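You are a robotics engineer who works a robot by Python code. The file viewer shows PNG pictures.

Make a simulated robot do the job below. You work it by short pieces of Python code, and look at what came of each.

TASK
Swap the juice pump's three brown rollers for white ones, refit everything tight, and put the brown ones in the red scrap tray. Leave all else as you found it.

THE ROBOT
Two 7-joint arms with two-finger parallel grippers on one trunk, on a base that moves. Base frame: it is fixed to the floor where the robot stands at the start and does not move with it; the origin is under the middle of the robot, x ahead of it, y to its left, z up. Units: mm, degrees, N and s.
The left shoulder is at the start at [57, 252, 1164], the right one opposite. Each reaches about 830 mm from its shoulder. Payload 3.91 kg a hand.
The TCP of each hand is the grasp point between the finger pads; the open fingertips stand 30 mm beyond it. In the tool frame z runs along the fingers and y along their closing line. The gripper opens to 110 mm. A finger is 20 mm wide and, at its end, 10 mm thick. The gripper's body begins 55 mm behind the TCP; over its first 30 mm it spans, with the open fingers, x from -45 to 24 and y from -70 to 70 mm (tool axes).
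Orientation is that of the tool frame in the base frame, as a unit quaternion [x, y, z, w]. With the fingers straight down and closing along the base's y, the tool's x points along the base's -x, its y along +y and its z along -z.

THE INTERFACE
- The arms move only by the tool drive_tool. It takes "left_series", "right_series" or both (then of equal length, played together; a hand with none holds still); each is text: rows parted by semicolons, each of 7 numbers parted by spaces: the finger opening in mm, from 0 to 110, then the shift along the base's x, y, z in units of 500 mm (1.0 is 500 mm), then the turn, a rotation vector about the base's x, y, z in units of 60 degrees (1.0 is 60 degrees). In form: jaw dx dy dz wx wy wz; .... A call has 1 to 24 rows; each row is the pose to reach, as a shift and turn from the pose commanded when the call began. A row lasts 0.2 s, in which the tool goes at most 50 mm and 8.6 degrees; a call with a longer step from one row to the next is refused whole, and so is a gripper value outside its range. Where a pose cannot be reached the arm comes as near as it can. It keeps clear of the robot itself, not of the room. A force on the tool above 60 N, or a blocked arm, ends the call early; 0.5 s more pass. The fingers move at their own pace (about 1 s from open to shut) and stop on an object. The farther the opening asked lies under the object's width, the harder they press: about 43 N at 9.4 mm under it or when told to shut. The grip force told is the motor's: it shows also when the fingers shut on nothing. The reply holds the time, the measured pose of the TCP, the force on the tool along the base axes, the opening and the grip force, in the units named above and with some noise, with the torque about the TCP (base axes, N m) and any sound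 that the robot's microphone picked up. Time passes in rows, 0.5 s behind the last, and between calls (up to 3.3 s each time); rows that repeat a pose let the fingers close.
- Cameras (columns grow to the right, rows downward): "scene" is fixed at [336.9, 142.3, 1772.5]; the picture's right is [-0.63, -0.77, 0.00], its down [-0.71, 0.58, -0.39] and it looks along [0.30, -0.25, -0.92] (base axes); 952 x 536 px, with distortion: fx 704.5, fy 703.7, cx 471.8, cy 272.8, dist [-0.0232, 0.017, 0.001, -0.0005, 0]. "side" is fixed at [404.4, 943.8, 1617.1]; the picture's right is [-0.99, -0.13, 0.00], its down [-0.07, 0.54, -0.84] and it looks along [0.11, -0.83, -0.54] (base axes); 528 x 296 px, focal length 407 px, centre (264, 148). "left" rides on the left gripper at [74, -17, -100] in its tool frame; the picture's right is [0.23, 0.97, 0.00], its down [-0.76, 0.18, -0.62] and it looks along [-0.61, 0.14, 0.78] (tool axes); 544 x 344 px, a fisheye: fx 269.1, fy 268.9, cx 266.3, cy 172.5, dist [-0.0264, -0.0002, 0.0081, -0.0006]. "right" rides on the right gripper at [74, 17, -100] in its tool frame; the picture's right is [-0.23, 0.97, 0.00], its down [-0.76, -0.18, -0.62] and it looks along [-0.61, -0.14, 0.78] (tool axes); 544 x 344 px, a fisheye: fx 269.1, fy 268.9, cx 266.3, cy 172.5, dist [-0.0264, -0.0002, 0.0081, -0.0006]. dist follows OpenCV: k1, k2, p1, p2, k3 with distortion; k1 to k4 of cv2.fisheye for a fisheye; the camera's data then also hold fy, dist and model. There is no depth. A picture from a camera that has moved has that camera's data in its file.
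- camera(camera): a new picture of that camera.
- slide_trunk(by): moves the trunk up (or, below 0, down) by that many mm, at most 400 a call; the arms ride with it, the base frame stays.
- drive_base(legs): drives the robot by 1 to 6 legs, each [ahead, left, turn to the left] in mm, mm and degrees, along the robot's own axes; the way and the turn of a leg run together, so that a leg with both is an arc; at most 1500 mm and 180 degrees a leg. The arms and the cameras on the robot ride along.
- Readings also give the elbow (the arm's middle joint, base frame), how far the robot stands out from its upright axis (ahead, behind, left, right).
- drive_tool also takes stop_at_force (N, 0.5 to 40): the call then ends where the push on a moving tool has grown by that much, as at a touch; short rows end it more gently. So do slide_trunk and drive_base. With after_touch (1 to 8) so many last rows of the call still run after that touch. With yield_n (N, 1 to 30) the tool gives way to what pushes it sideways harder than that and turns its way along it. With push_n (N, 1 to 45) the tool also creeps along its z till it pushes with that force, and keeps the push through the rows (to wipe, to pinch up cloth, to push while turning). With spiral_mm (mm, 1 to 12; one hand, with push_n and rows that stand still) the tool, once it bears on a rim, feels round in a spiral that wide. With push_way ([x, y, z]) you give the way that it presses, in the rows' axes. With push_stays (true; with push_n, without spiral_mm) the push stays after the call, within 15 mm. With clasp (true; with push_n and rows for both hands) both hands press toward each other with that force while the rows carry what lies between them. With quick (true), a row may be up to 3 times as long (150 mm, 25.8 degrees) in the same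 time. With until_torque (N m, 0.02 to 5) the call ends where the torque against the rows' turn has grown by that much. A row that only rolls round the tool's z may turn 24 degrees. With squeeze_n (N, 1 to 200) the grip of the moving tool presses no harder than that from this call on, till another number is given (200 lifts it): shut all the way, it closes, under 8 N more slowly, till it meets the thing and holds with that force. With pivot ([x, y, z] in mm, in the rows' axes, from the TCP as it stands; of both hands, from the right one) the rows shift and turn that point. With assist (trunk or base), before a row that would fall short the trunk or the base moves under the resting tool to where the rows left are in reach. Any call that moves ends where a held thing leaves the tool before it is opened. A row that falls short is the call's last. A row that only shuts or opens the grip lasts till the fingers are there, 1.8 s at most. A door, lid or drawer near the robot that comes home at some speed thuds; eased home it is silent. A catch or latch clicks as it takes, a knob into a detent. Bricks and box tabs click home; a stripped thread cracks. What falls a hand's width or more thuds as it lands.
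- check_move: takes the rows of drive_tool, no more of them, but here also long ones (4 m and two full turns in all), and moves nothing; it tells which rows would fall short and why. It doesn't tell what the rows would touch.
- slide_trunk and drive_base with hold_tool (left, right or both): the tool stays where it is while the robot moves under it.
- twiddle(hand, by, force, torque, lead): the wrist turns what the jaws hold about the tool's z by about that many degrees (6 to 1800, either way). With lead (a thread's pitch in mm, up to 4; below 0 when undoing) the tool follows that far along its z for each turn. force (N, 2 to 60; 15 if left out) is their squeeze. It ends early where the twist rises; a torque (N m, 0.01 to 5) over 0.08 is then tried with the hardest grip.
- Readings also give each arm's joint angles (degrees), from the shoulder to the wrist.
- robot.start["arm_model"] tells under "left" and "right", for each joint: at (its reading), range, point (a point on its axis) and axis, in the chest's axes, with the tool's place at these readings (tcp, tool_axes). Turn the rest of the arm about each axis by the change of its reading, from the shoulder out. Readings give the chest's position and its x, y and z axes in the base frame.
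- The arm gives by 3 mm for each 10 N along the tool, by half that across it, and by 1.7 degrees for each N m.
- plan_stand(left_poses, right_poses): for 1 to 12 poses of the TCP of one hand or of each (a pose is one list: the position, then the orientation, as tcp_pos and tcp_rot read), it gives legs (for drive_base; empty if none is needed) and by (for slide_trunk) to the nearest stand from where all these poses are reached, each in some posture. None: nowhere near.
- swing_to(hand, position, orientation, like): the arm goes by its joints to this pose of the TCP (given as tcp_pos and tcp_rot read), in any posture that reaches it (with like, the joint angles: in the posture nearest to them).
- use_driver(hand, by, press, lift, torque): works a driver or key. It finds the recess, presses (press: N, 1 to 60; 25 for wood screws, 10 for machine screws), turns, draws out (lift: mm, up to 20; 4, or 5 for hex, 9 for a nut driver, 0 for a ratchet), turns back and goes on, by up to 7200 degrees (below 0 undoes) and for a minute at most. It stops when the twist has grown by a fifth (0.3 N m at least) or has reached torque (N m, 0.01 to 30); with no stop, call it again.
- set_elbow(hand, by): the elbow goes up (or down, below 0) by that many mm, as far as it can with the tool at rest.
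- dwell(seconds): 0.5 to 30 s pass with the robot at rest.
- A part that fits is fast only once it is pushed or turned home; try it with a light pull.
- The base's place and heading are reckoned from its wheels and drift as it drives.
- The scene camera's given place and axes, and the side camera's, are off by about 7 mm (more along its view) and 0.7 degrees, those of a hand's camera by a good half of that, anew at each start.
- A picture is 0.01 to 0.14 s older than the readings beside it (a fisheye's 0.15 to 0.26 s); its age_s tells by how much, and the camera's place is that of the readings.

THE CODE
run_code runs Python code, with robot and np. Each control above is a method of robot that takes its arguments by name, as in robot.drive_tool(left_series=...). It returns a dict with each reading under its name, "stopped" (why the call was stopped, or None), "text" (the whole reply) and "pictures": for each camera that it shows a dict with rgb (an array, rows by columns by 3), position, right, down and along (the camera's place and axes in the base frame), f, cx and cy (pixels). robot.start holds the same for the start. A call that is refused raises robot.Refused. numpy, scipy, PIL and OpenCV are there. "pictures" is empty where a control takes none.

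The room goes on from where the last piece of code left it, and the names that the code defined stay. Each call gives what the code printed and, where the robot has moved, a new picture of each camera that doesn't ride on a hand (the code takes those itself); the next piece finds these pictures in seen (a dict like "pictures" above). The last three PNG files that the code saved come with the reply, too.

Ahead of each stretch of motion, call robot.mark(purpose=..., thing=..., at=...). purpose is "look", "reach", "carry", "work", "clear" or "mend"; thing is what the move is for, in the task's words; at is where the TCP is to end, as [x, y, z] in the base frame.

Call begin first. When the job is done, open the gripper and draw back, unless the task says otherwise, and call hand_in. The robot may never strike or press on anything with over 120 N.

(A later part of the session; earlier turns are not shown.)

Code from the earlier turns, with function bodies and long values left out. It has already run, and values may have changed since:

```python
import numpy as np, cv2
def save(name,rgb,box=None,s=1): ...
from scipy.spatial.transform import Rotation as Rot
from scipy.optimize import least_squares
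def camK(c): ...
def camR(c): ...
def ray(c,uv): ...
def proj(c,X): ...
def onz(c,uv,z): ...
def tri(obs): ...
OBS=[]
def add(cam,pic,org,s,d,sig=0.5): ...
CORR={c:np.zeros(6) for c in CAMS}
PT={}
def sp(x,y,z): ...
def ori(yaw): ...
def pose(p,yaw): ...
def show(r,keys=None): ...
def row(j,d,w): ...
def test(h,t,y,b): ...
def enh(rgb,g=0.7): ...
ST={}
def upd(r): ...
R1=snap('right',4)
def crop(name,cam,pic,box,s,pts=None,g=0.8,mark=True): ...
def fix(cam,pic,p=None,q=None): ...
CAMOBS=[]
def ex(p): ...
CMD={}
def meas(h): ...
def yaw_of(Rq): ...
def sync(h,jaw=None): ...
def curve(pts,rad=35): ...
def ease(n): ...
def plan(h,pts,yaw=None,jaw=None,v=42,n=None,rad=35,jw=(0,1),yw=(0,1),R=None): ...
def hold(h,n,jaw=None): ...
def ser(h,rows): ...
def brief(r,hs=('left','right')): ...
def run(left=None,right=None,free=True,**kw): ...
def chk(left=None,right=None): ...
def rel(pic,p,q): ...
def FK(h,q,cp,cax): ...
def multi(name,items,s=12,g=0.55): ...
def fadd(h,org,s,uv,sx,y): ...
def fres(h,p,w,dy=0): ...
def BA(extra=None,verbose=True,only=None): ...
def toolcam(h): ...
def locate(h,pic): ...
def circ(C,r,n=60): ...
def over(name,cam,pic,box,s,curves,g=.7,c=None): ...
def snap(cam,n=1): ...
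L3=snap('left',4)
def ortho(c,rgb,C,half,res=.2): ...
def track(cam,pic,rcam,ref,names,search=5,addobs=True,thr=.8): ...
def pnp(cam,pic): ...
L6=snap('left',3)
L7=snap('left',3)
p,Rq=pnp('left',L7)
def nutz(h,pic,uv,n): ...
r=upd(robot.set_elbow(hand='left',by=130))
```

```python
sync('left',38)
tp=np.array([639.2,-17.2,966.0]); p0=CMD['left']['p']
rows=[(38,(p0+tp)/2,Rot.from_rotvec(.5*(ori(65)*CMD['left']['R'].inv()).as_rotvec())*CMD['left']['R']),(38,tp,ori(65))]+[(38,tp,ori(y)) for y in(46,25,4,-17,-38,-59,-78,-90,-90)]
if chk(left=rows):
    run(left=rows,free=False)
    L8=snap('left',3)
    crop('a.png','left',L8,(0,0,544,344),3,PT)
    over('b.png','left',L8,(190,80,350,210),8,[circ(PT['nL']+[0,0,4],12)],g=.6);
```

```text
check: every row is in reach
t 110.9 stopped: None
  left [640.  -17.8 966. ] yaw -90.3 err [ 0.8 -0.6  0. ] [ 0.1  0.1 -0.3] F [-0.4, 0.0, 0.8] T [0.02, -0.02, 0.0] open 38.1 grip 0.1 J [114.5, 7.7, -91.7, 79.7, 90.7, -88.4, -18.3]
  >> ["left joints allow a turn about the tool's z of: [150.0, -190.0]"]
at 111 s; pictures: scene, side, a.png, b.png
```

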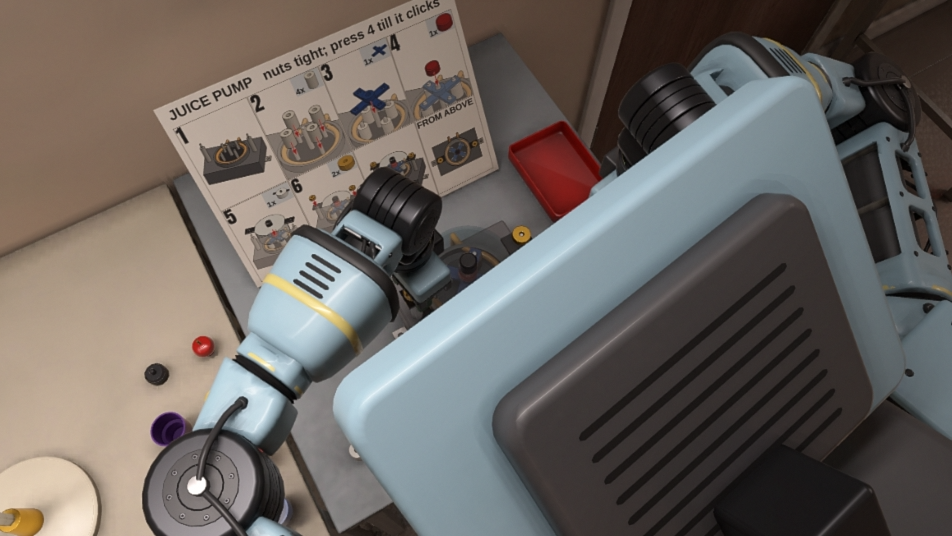

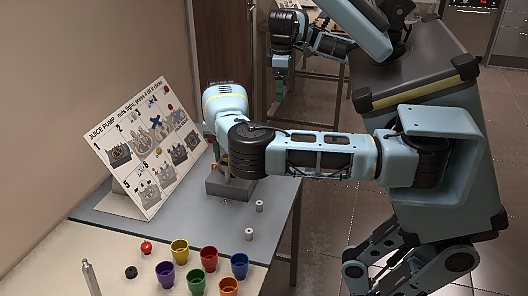

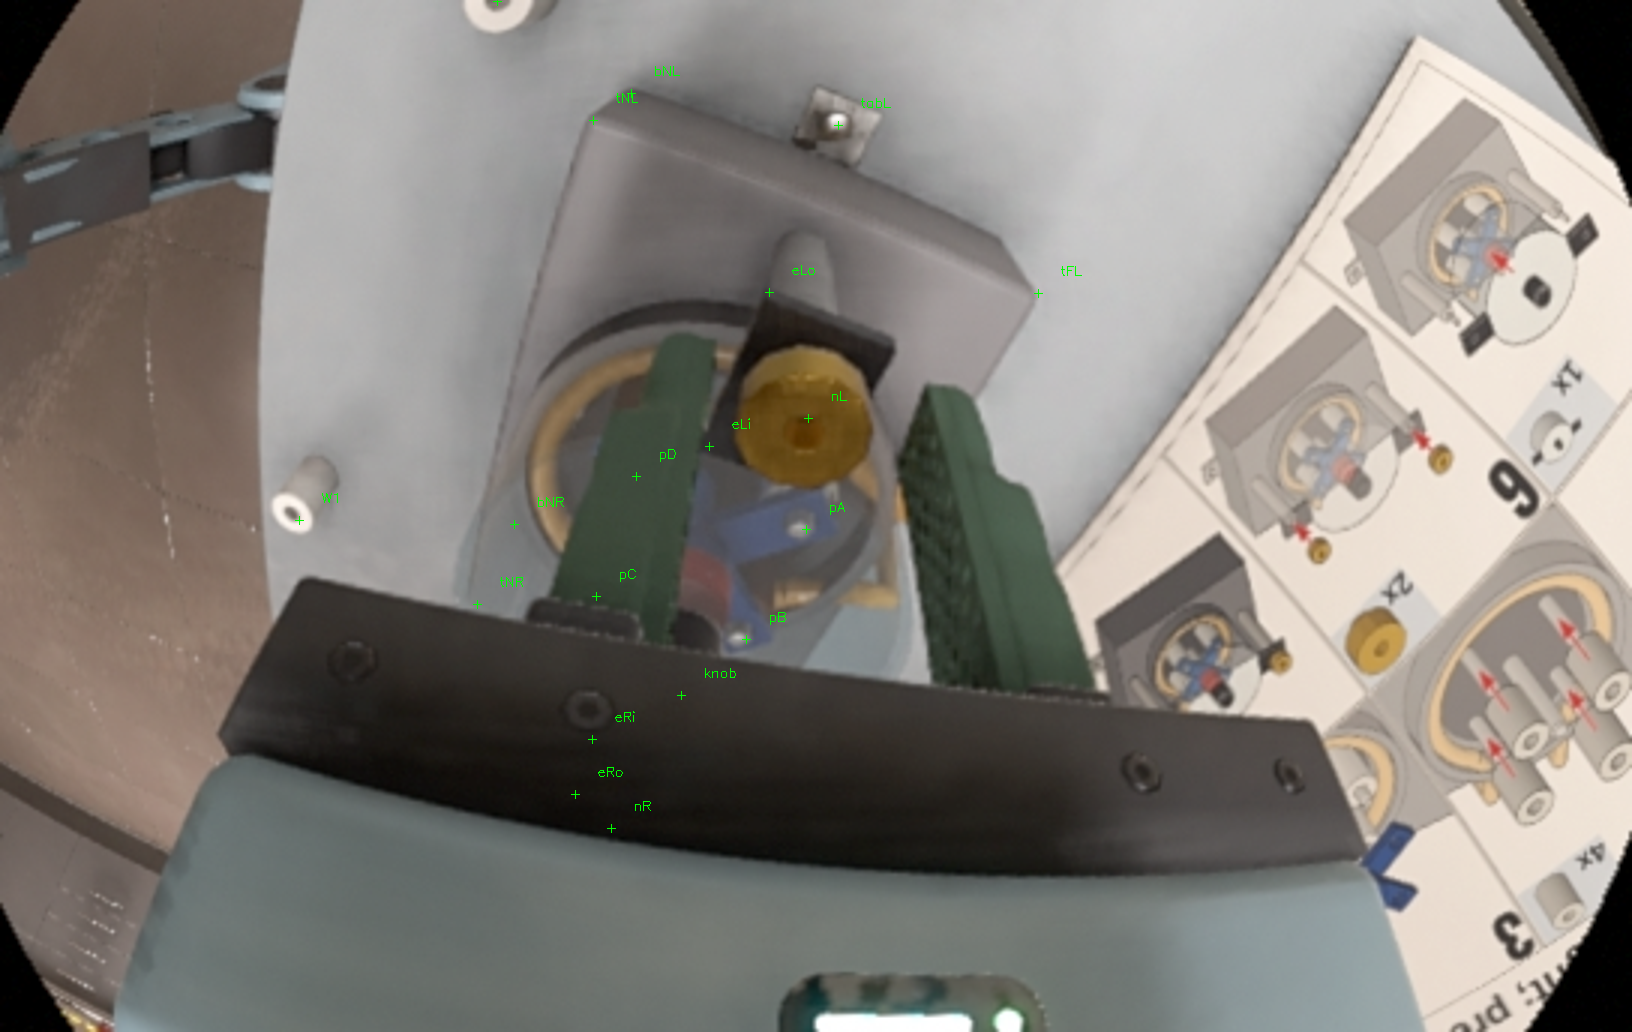

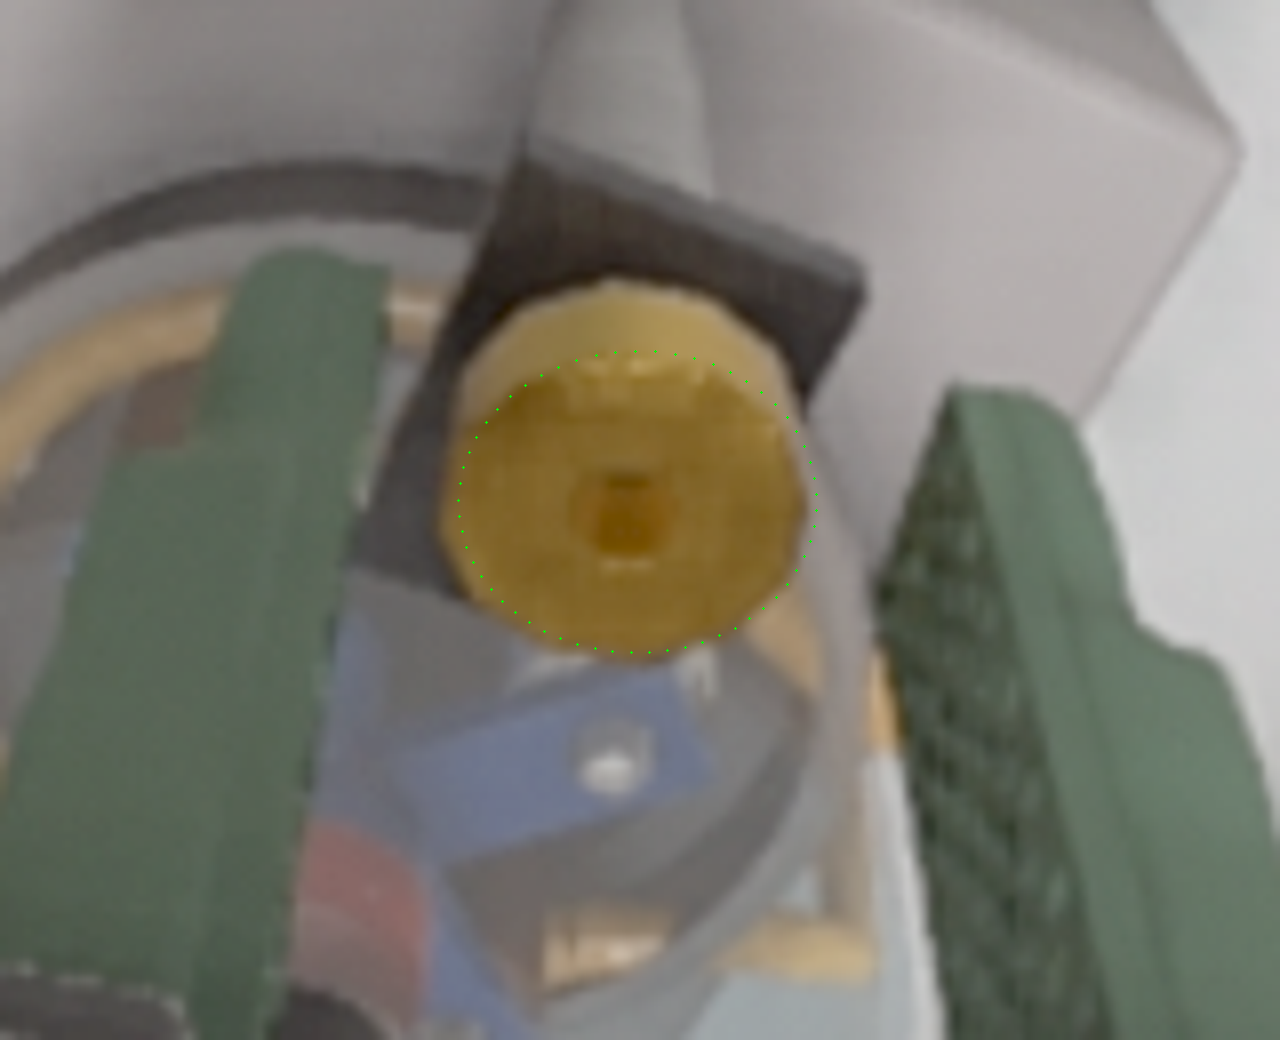

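```python
add('left',L8,(0,0),3,dict(pA=(798,529),pB=(738,638),W1=(291,513),tNL=(590,122),tFL=(1037,295),tabL=(836,124)),.6)
robot.mark(purpose='work',thing='left nut of the pump cover',at=[639,-17,971])
r=upd(robot.twiddle(hand='left',by=-1800,force=20,lead=-1.1)); brief(r,['left']); print(ST['left_elbow'])
L9=snap('left',3)
crop('a.png','left',L9,(0,0,544,344),3,PT)
over('b.png','left',L9,(190,80,350,210),8,[circ(PT['nL']+[0,0,4],12)],g=.6);
```

```text
t 119.5 stopped: it has come off its thread and is still held
  left [638.6 -17.3 973.3] yaw 79.8 err [-0.6 -0.1  7.3] [  0.   -0.5 169.8] F [0.4, 0.7, -0.8] T [-0.02, -0.02, 0.01] open 22.9 grip 17.7 J [109.7, 7.5, -83.8, 80.0, 84.6, -94.9, 152.0]
  >> ['fingers rolled: -170.0', 'strokes: 2', 'stopped: it has come off its thread and is still held']
[517.3, 265.3, 1138.9]
at 120 s; pictures: scene, side, a.png, b.png
```

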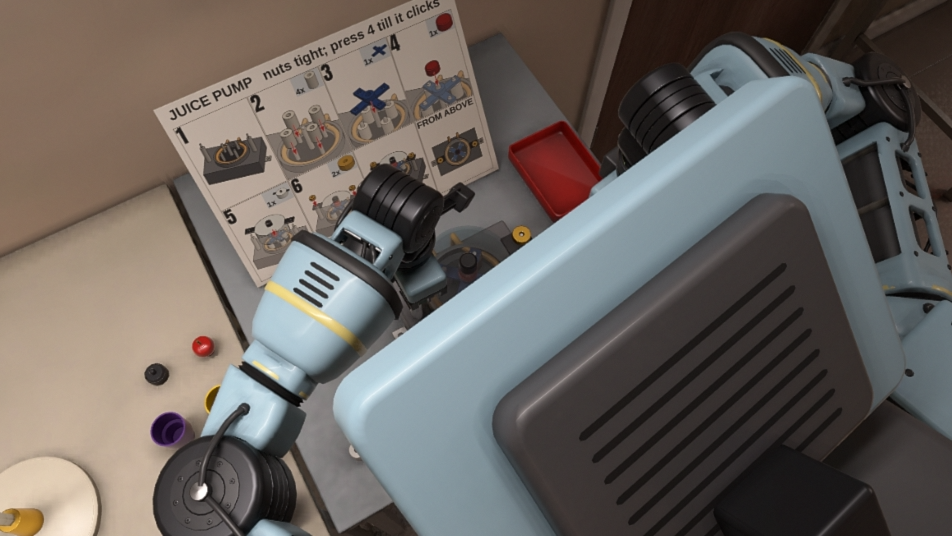

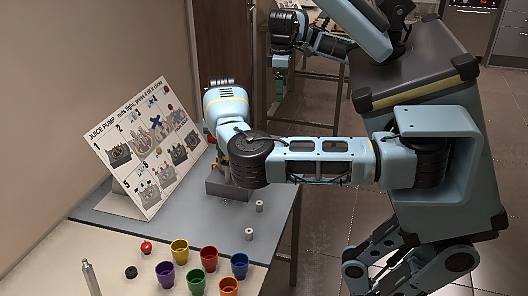

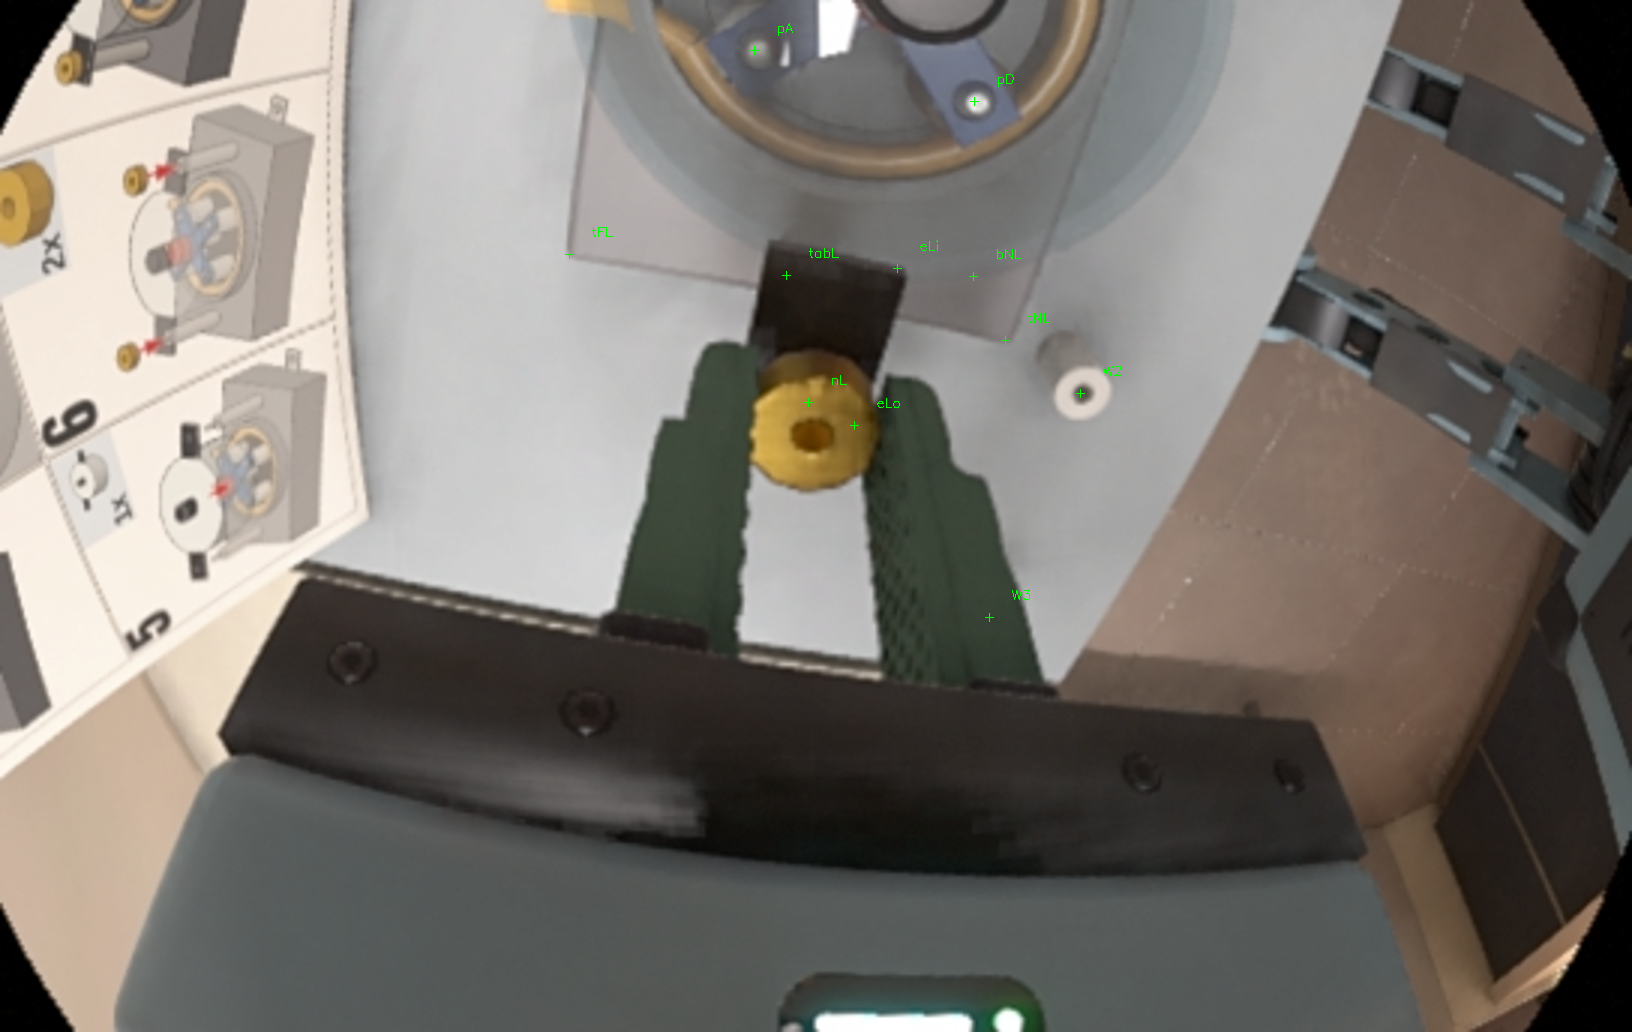

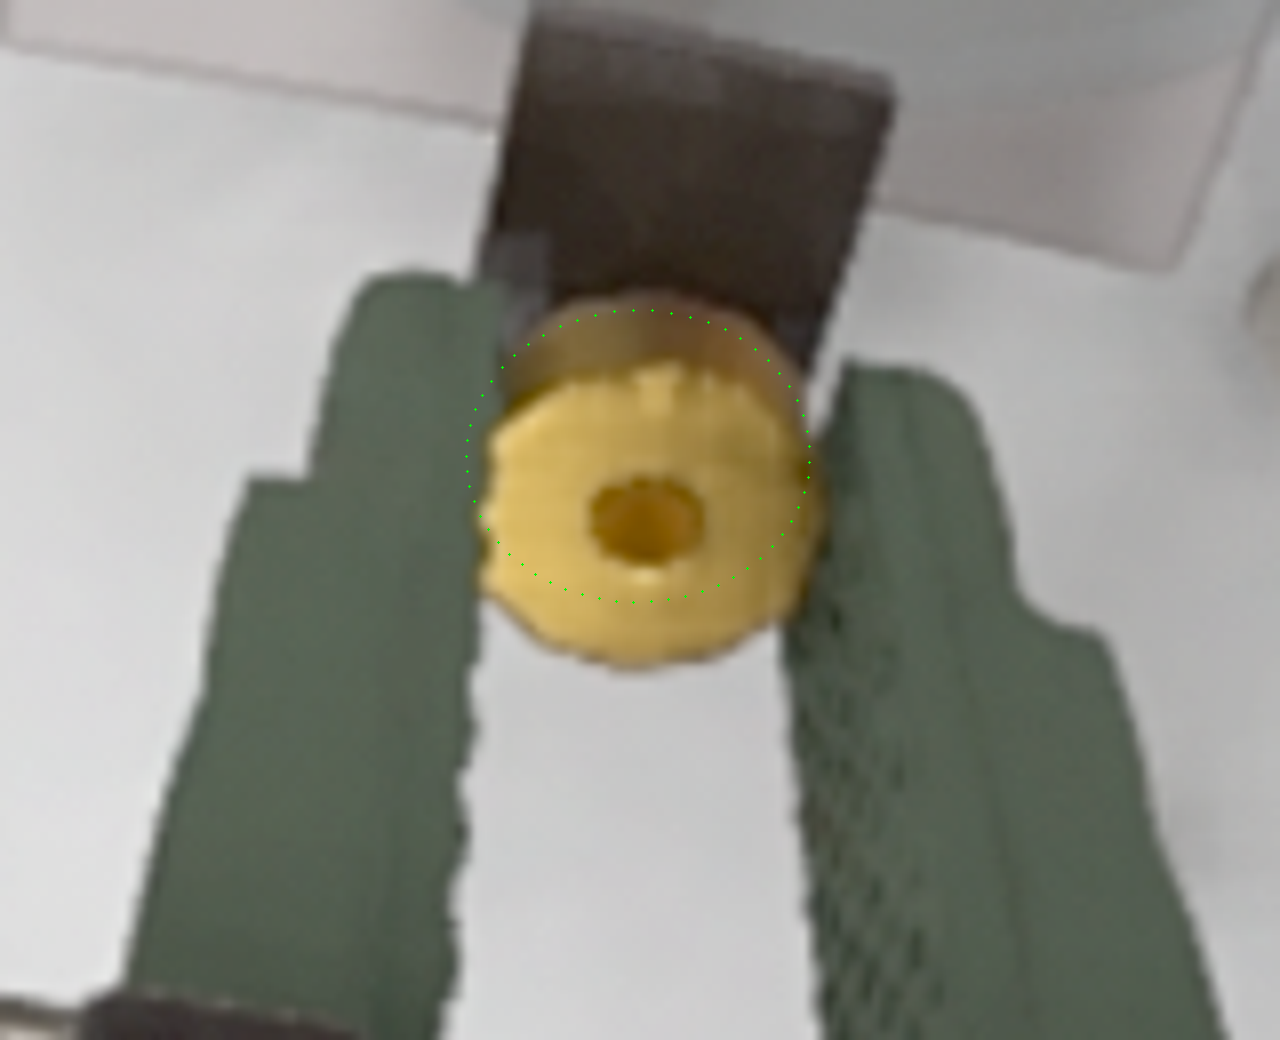

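```python
add('left',L9,(0,0),3,dict(pA=(757,52),pD=(975,102),W2=(1082,393),tNL=(1011,342),tFL=(567,256)),.6)
def ease(n,m=.55):
    t=np.arange(1,n+1)/n; return (1-m)*t+m*(3*t*t-2*t**3)
def plan(h,pts,yaw=None,jaw=None,v=42,n=None,rad=35,jw=(0,1),yw=(0,1),R=None,m=.55,settle=0):
    c=CMD[h]; out,s=curve([c['p']]+list(pts),rad); pk=1+m/2
    Rt=R if R is not None else (c['R'] if yaw is None else ori(yaw)); w=(Rt*c['R'].inv()).as_rotvec(degrees=True)
    if n is None: n=int(max(1,np.ceil(pk*s[-1]/v),np.ceil(pk*np.linalg.norm(w)/8.4/(yw[1]-yw[0]))))
    j1=c['jaw'] if jaw is None else jaw; rows=[]
    for u in ease(n,m):
        p=np.array([np.interp(u*s[-1],s,out[:,k]) for k in range(3)]) if s[-1]>1e-9 else out[-1]
        a=np.clip((u-jw[0])/(jw[1]-jw[0]),0,1); b=np.clip((u-yw[0])/(yw[1]-yw[0]),0,1)
        rows.append((c['jaw']+(j1-c['jaw'])*a,p,Rot.from_rotvec(w*b,degrees=True)*c['R']))
    return rows+[rows[-1]]*settle
sync('left',0); sync('right',110)
NL_SPOT=np.array([600.,112.])
pl=CMD['left']['p']
rl=plan('left',[pl+[0,0,30],np.r_[NL_SPOT,985],np.r_[NL_SPOT,837]],yaw=-10,yw=(.06,.75),n=20,rad=50)
rr=plan('right',[np.r_[PT['nR'][:2],1075],np.r_[PT['nR'][:2],988]],yaw=-175,jaw=40,n=23,m=.15,rad=80,settle=1)
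if chk(left=rl,right=rr):
    robot.mark(purpose='carry',thing='left nut of the pump cover',at=[600,112,829])
    run(left=rl,right=rr,squeeze_n=20,free=False); print(ST['left_elbow'],ST['right_elbow'])
    R3=snap('right',4); L10=snap('left',3)
    crop('a.png','right',R3,(0,0,544,344),3,PT)
    crop('b.png','left',L10,(0,0,544,344),2,PT)
```

```text
check: every row is in reach
t 124.5 stopped: None
  left [600.4 113.  834.8] yaw -10.0 err [ 0.4  1.  -2.2] [0.  0.2 0. ] F [0.0, 0.6, -0.1] T [0.01, 0.01, 0.02] open 22.9 grip 17.6 J [97.7, 29.7, -92.3, 99.2, 74.2, -82.2, 61.1]
  right [ 613.2 -178.1  989.3] yaw -175.2 err [1.8 1.2 1.3] [-0.   0.1 -0.2] F [-0.2, -0.4, 0.3] T [0.0, 0.04, 0.0] open 40.0 grip 0.1 J [115.9, 40.2, -89.3, 105.3, -88.2, 91.4, 60.2]
  >> ["left joints allow a turn about the tool's z of: [230.0, -130.0]", "right joints allow a turn about the tool's z of: [110.0, -230.0]"]
[476.3, 390.8, 1074.0] [455.7, -445.2, 1170.4]
at 124 s; pictures: scene, side, a.png, b.png
```

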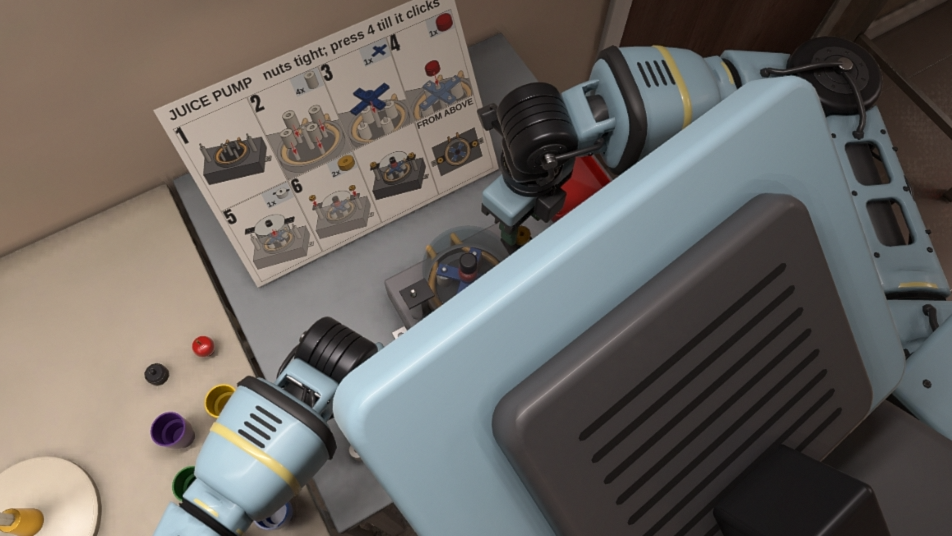

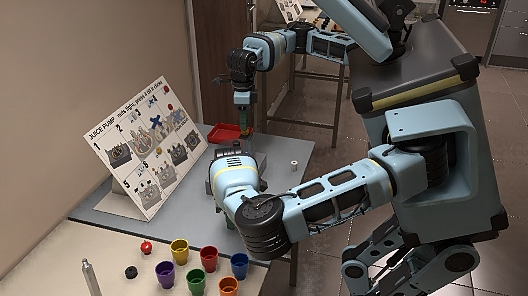

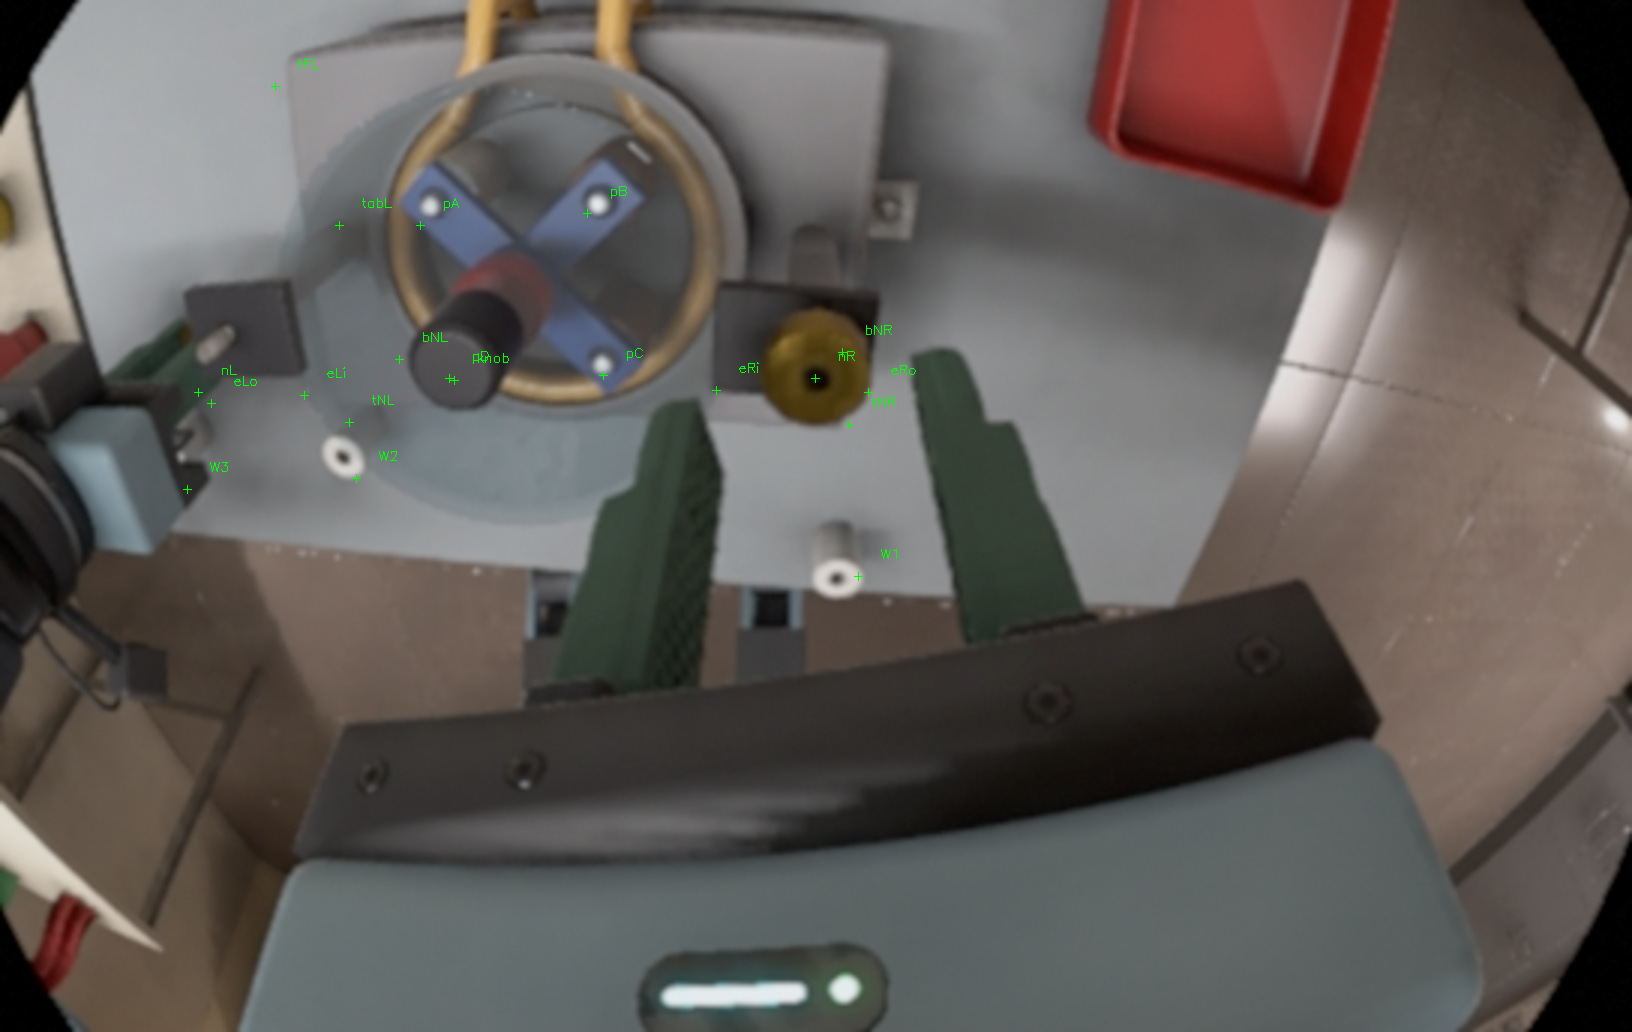

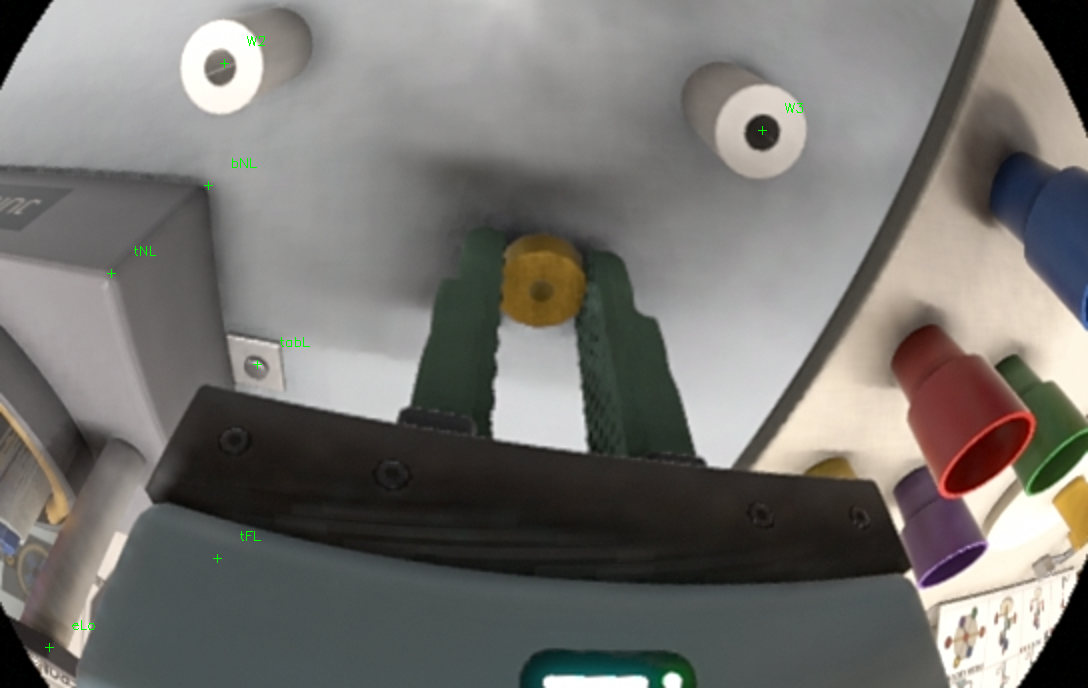

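```python
add('left',L10,(0,0),2,dict(W2=(220,67),W3=(762,132),tabL=(256,366),tNL=(108,278),bNL=(208,185)),.7)
pl=CMD['left']['p']
robot.mark(purpose='carry',thing='left nut of the pump cover',at=[600,112,829])
run(left=plan('left',[pl-[0,0,11]],n=5,m=0),stop_at_force=3)
R3=snap('right',4)
crop('a.png','right',R3,(40,0,330,210),5,PT)
multi('b.png',[(R3,(205,125,255,185)),(R3,(290,105,340,165))],14)
```

```text
t 125.5 stopped: stopped in row 3 (left hand): the force on the tool changed by as much as was asked; the commanded pose now lies on the row's line, as far along as the tool got
  left [601.1 112.3 833. ] yaw -10.0 err [1.1 0.3 7. ] [0.  0.2 0. ] F [-0.1, 0.0, -0.1] T [0.02, 0.03, -0.02] open 22.9 grip 16.4 J [97.5, 29.7, -92.3, 99.0, 74.0, -82.1, 61.0]
  >> ["left joints allow a turn about the tool's z of: [230.0, -130.0]", "stopped in row 3 (left hand): the force on the tool changed by as much as was asked; the commanded pose now lies on the row's line, as far along as the tool got"]
at 125 s; pictures: scene, side, a.png, b.png
```

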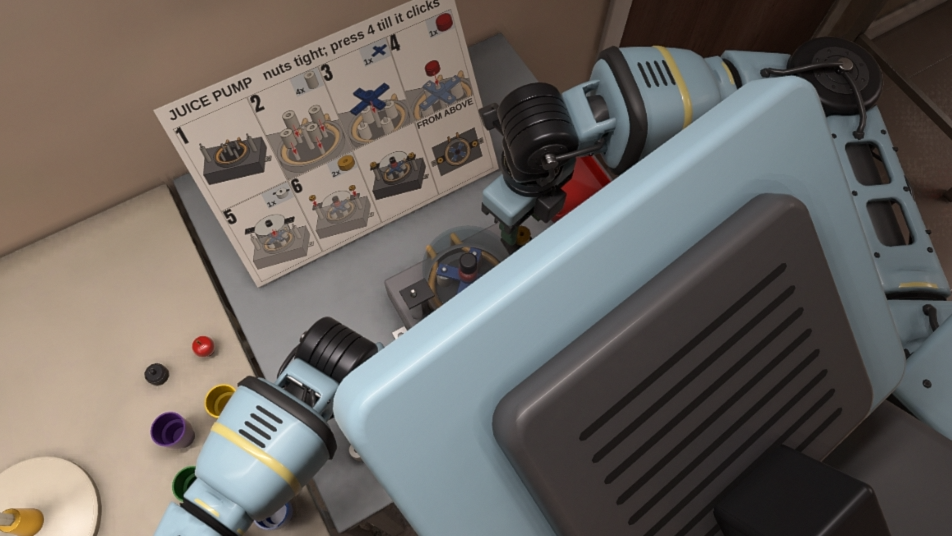

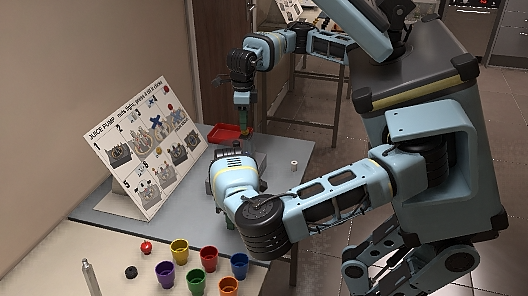

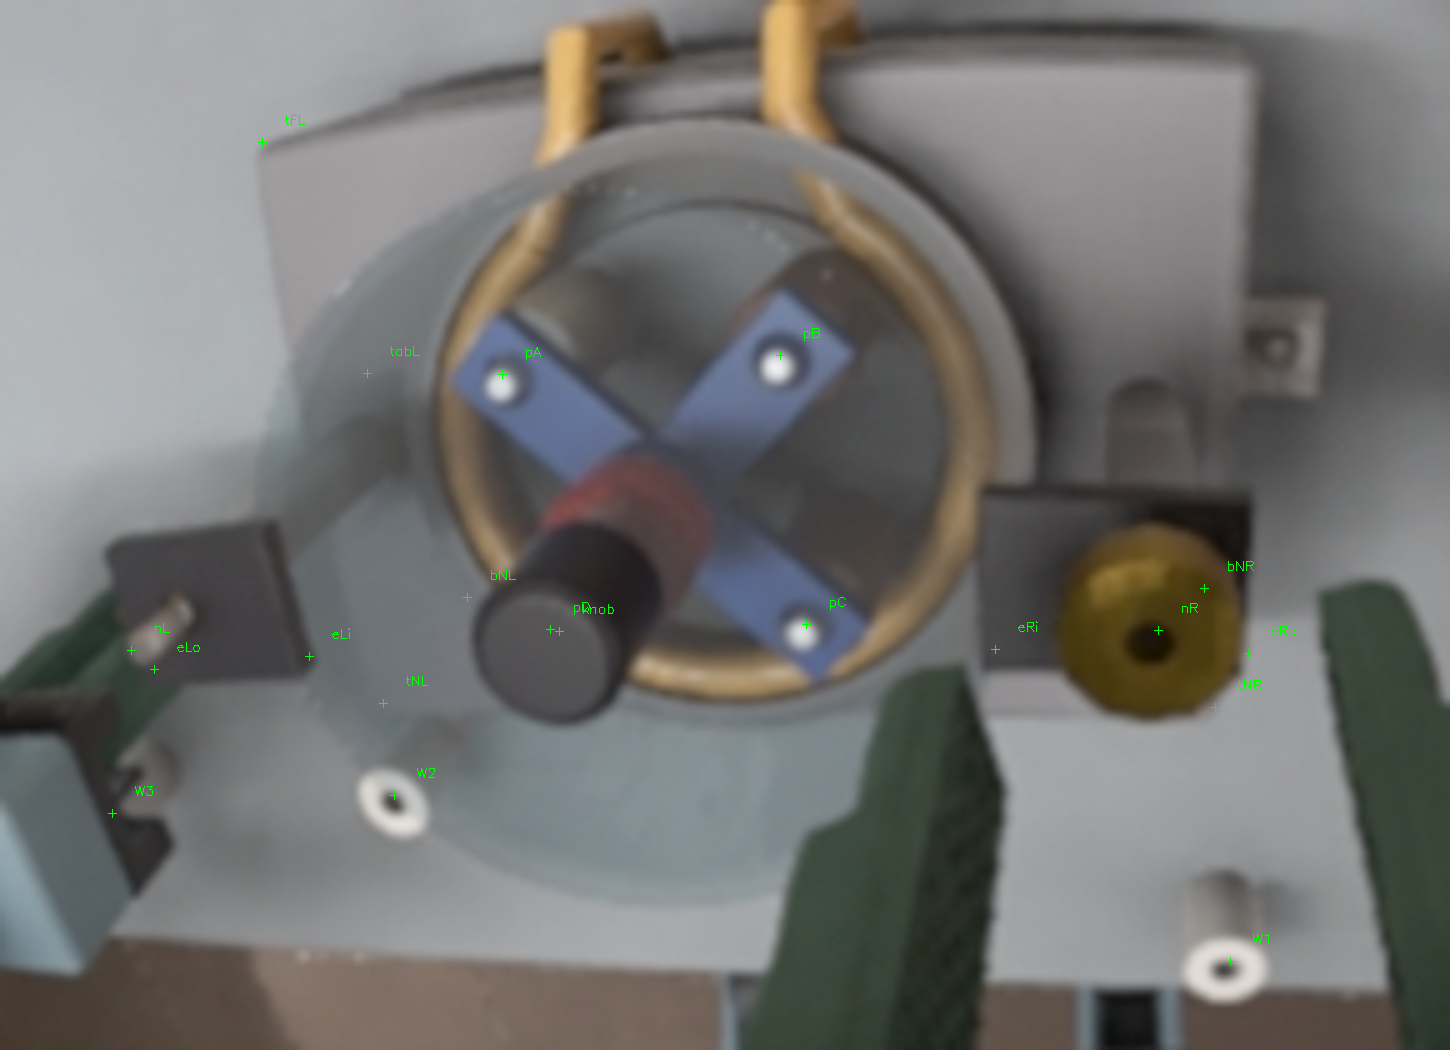

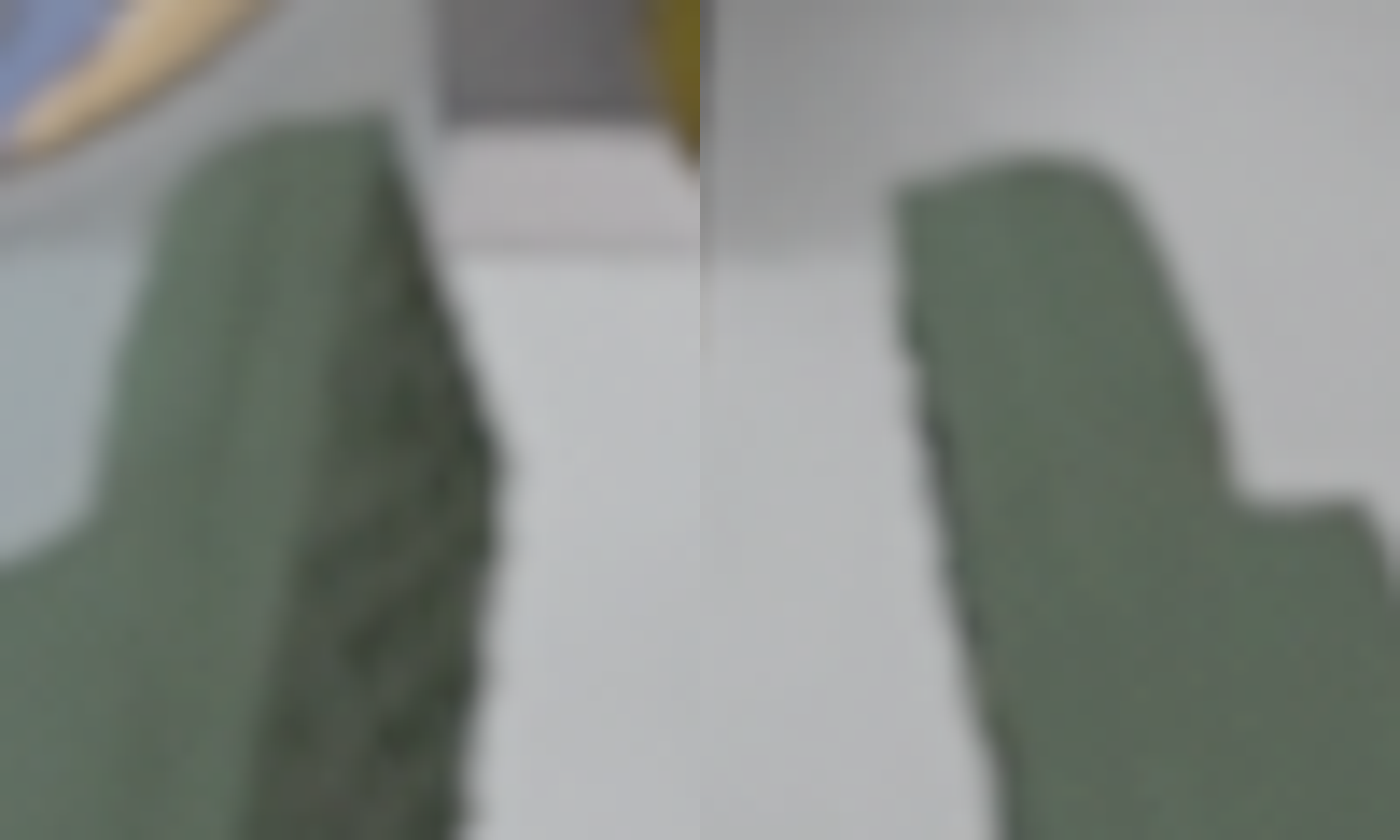

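```python
add('right',R3,(40,0),5,dict(pA=(501,386),pB=(776,367),pC=(802,634),knob=(545,655),nR=(1150,644),W1=(1225,970),W2=(393,803),tFL=(258,152),tNR=(1215,714),tabR=(1278,346)),.5)
add('right',R1,(260,0),6,dict(tabR=(182,654)),.6)
fadd('right',(205,125),14,(390,108),1,-20);fadd('right',(205,125),14,(510,460),-1,-20);fadd('right',(290,105),14,(190,182),1,20)
CAMOBS[1]=lambda c:fres('right',c['right'],9.5,.4)/.6
L11=snap('left',4)
track('left',L11,'left',L10,['W2','W3','tabL'])
BA(ex); print(fres('right',CORR['right'],9.5,.4).round(1).tolist())
for h,pic in(('left',L11),('left',L10),('left',L9),('right',R3)): print(h,locate(h,pic)[0].round(1),pic['tcp'][0])
cs=[circ(PT[n]-[0,0,d],11) for n in('W2','W3') for d in(0,30)]
over('a.png','left',L11,(60,0,430,210),4,cs);
```

```text
track {'W2': ([-0.2, 0.4], 1.0), 'W3': ([0.0, 0.4], 1.0), 'tabL': ([-0.6, 0.4], 0.98)}
scene [ 0.78 -0.79 -9.08  0.13  0.53  0.27] [3.07 3.08 2.59 0.18 0.18 0.14]
side [ 0.61  0.3  -1.73 -0.21 -0.06  0.1 ] [3.48 3.52 4.47 0.16 0.16 0.23]
left [-2.42 -2.   -2.2  -0.43 -0.03  0.19] [0.31 0.36 0.36 0.13 0.11 0.09]
right [-2.52 -2.36 -7.66  0.   -0.07 -0.15] [0.38 0.4  0.51 0.14 0.12 0.1 ]
W1 [ 445.8 -177.9  828. ] [0.6 0.7 0.7]
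W2 [535.   39.5 828. ] [0.4 0.5 0.7]
nR [ 611.  -178.7  941.7] [0.5 0.6 0.6]
nL [638.7 -17.2 941.7] [0.5 0.4 0.7]
knob [624.8 -98.3 945.4] [0.5 0.5 0.6]
pA [652.7 -78.3 897.2] [0.5 0.4 0.6]
pB [ 644.2 -125.7  897.2] [0.5 0.5 0.7]
pC [ 597.2 -117.6  897.2] [0.4 0.4 0.6]
pD [605.2 -70.4 897.1] [0.4 0.4 0.6]
tNL [574.5  10.  851.3] [0.4 0.4 0.7]
tNR [ 541.3 -183.4  850.8] [0.6 0.6 0.8]
tFL [709.2 -13.1 851.3] [0.6 0.5 0.8]
bNL [575.    9.7 798.1] [0.7 0.9 1.5]
tabL [643.9  12.1 802.2] [0.5 0.4 0.9]
W3 [547.1 156.5 827.9] [0.5 0.6 0.7]
bNR [ 543.9 -183.3  798.1] [1.2 1.  1.5]
tabR [ 606.3 -207.8  801.8] [0.8 0.8 1.9]
big [('left', 'tNL', [-1.6, -0.2]), ('left', 'W1', [1.4, 1.4])]
[[-0.8, -0.4], [0.6, 0.5], [-0.2, -0.2], [-0.1, 0.1], [0.1, -0.5], [0.5, 0.3], [-0.7, 0.2]]
left [600.5 111.9 833.7] [601.1 112.3 833. ]
left [599.6 112.8 834.3] [600.4 113.  834.8]
left [638.5 -18.1 972.4] [638.6 -17.3 973.3]
right [ 614.  -179.6  989.5] [ 613.1 -178.2  989.5]
at 125 s; pictures: a.png
```

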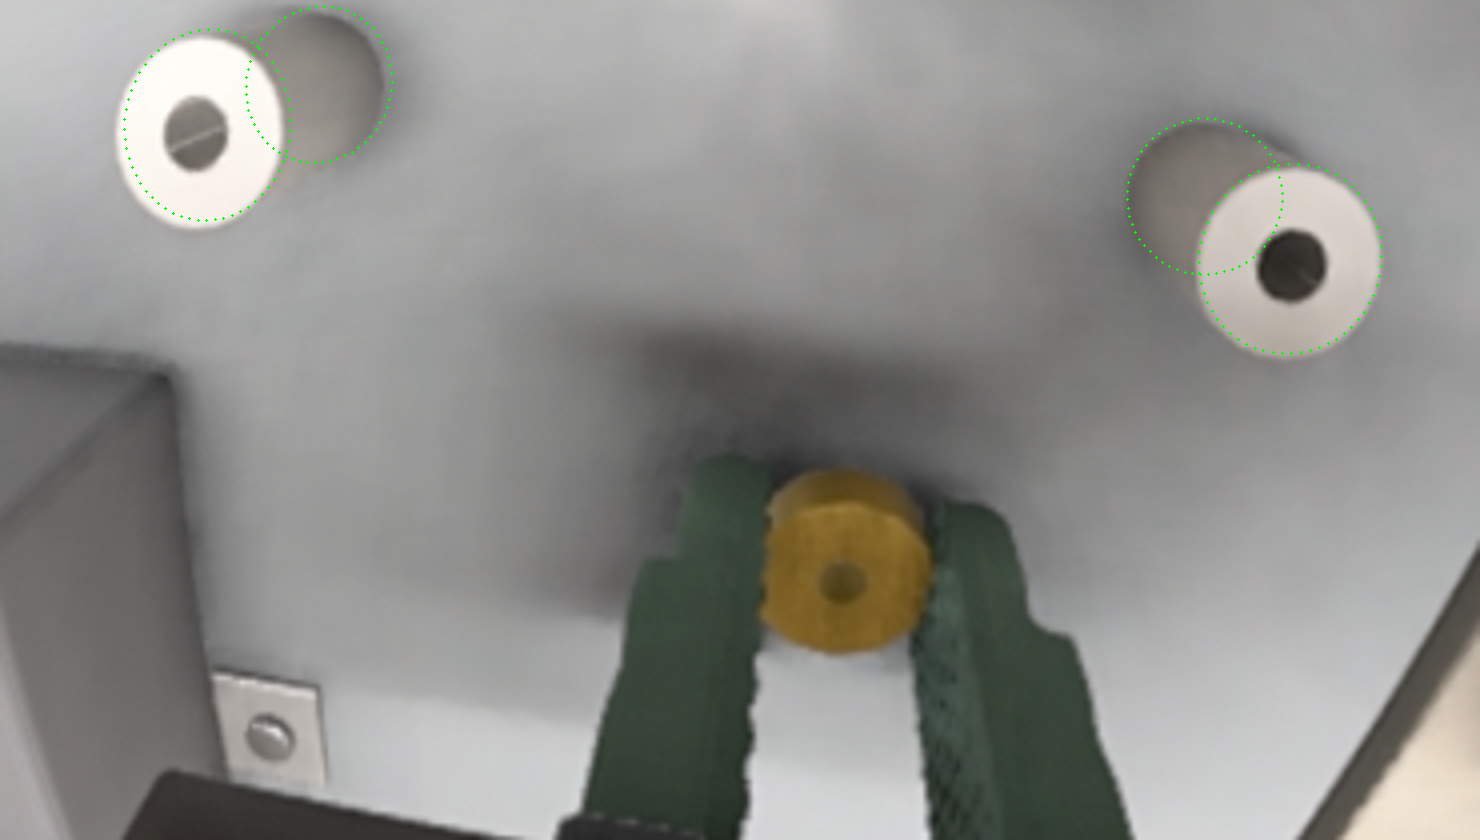

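```python
OBS[:]=[o for o in OBS if o[1] is not L11 and o[1] is not L10]
add('left',L11,(60,0),4,dict(W2=(196,133),W3=(1292,266),tabL=(269,737),bNL=(172,372)),.5)
p,Rq=locate('right',R3); print(p,yaw_of(Rq),Rq.apply([0,0,1]))
d=np.r_[PT['nR'][:2],962.7]-p; pr=CMD['right']['p']
pl=CMD['left']['p']
rl=hold('left',2,40); 
CMDj=CMD['left']['jaw']; CMD['left']['jaw']=40
rl+=plan('left',[pl+[0,0,60],[612,100,1000]],jaw=42,n=7); CMD['left']['jaw']=CMDj
rr=plan('right',[pr+[d[0],d[1],-10],pr+d],jaw=34,n=5,rad=8)
robot.mark(purpose='reach',thing='right nut of the pump cover',at=[611,-179,963])
run(left=rl,right=rr,free=False)
R4=snap('right',4); L12=snap('left',3)
track('right',R4,'right',R3,['nR','knob','pA','pB','pC','tabR','W1','W2']); p,Rq=pnp('right',R4); print('nut-tool',(PT['nR']-p).round(1))
over('a.png','right',R4,(190,80,350,210),8,[circ(PT['nR'],12)],g=.6)
crop('b.png','left',L12,(0,0,544,344),2,PT);
```

```text
[ 613.95233269 -179.59254285  989.46641981] -175.07097999601677 [-0.00124842  0.00072239 -0.99999896]
t 127.6 stopped: None
  left [610.8  99.8 999.7] yaw -9.9 err [-1.2 -0.2 -0.3] [-0.1 -0.2  0.1] F [0.6, 0.3, -0.5] T [0.0, -0.02, 0.0] open 41.5 grip 0.0 J [111.8, 28.2, -82.2, 101.0, 89.1, -96.9, 62.8]
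  right [ 608.3 -178.6  963. ] yaw -175.0 err [-0.1 -0.2  1.8] [-0.   0.2  0. ] F [-0.4, -1.0, 1.3] T [0.02, -0.01, 0.02] open 34.0 grip 0.0 J [113.5, 40.4, -90.5, 106.1, -90.8, 89.3, 60.6]
  >> ["left joints allow a turn about the tool's z of: [230.0, -110.0]", "right joints allow a turn about the tool's z of: [110.0, -230.0]"]
track {'nR': ([-1.2, 0.0], 0.88), 'knob': ([-0.8, -0.2], 0.95), 'pA': ([-1.0, -0.2], 0.99), 'pB': ([-1.0, -0.2], 0.99), 'pC': ([-1.0, 0.0], 0.98), 'tabR': ([-0.8, -0.4], 0.94), 'W1': ([-1.0, 0.2], 0.99), 'W2': ([-0.8, 0.0], 0.97)}
pnp n=8 tool [ 610.2 -178.2  962.4] yaw -175.06 [-0.0028 -0.0003 -1.    ] rms 0.15 reading [ 608.3 -178.6  963. ]
nut-tool [  0.7  -0.5 -20.7]
at 128 s; pictures: scene, side, a.png, b.png
```

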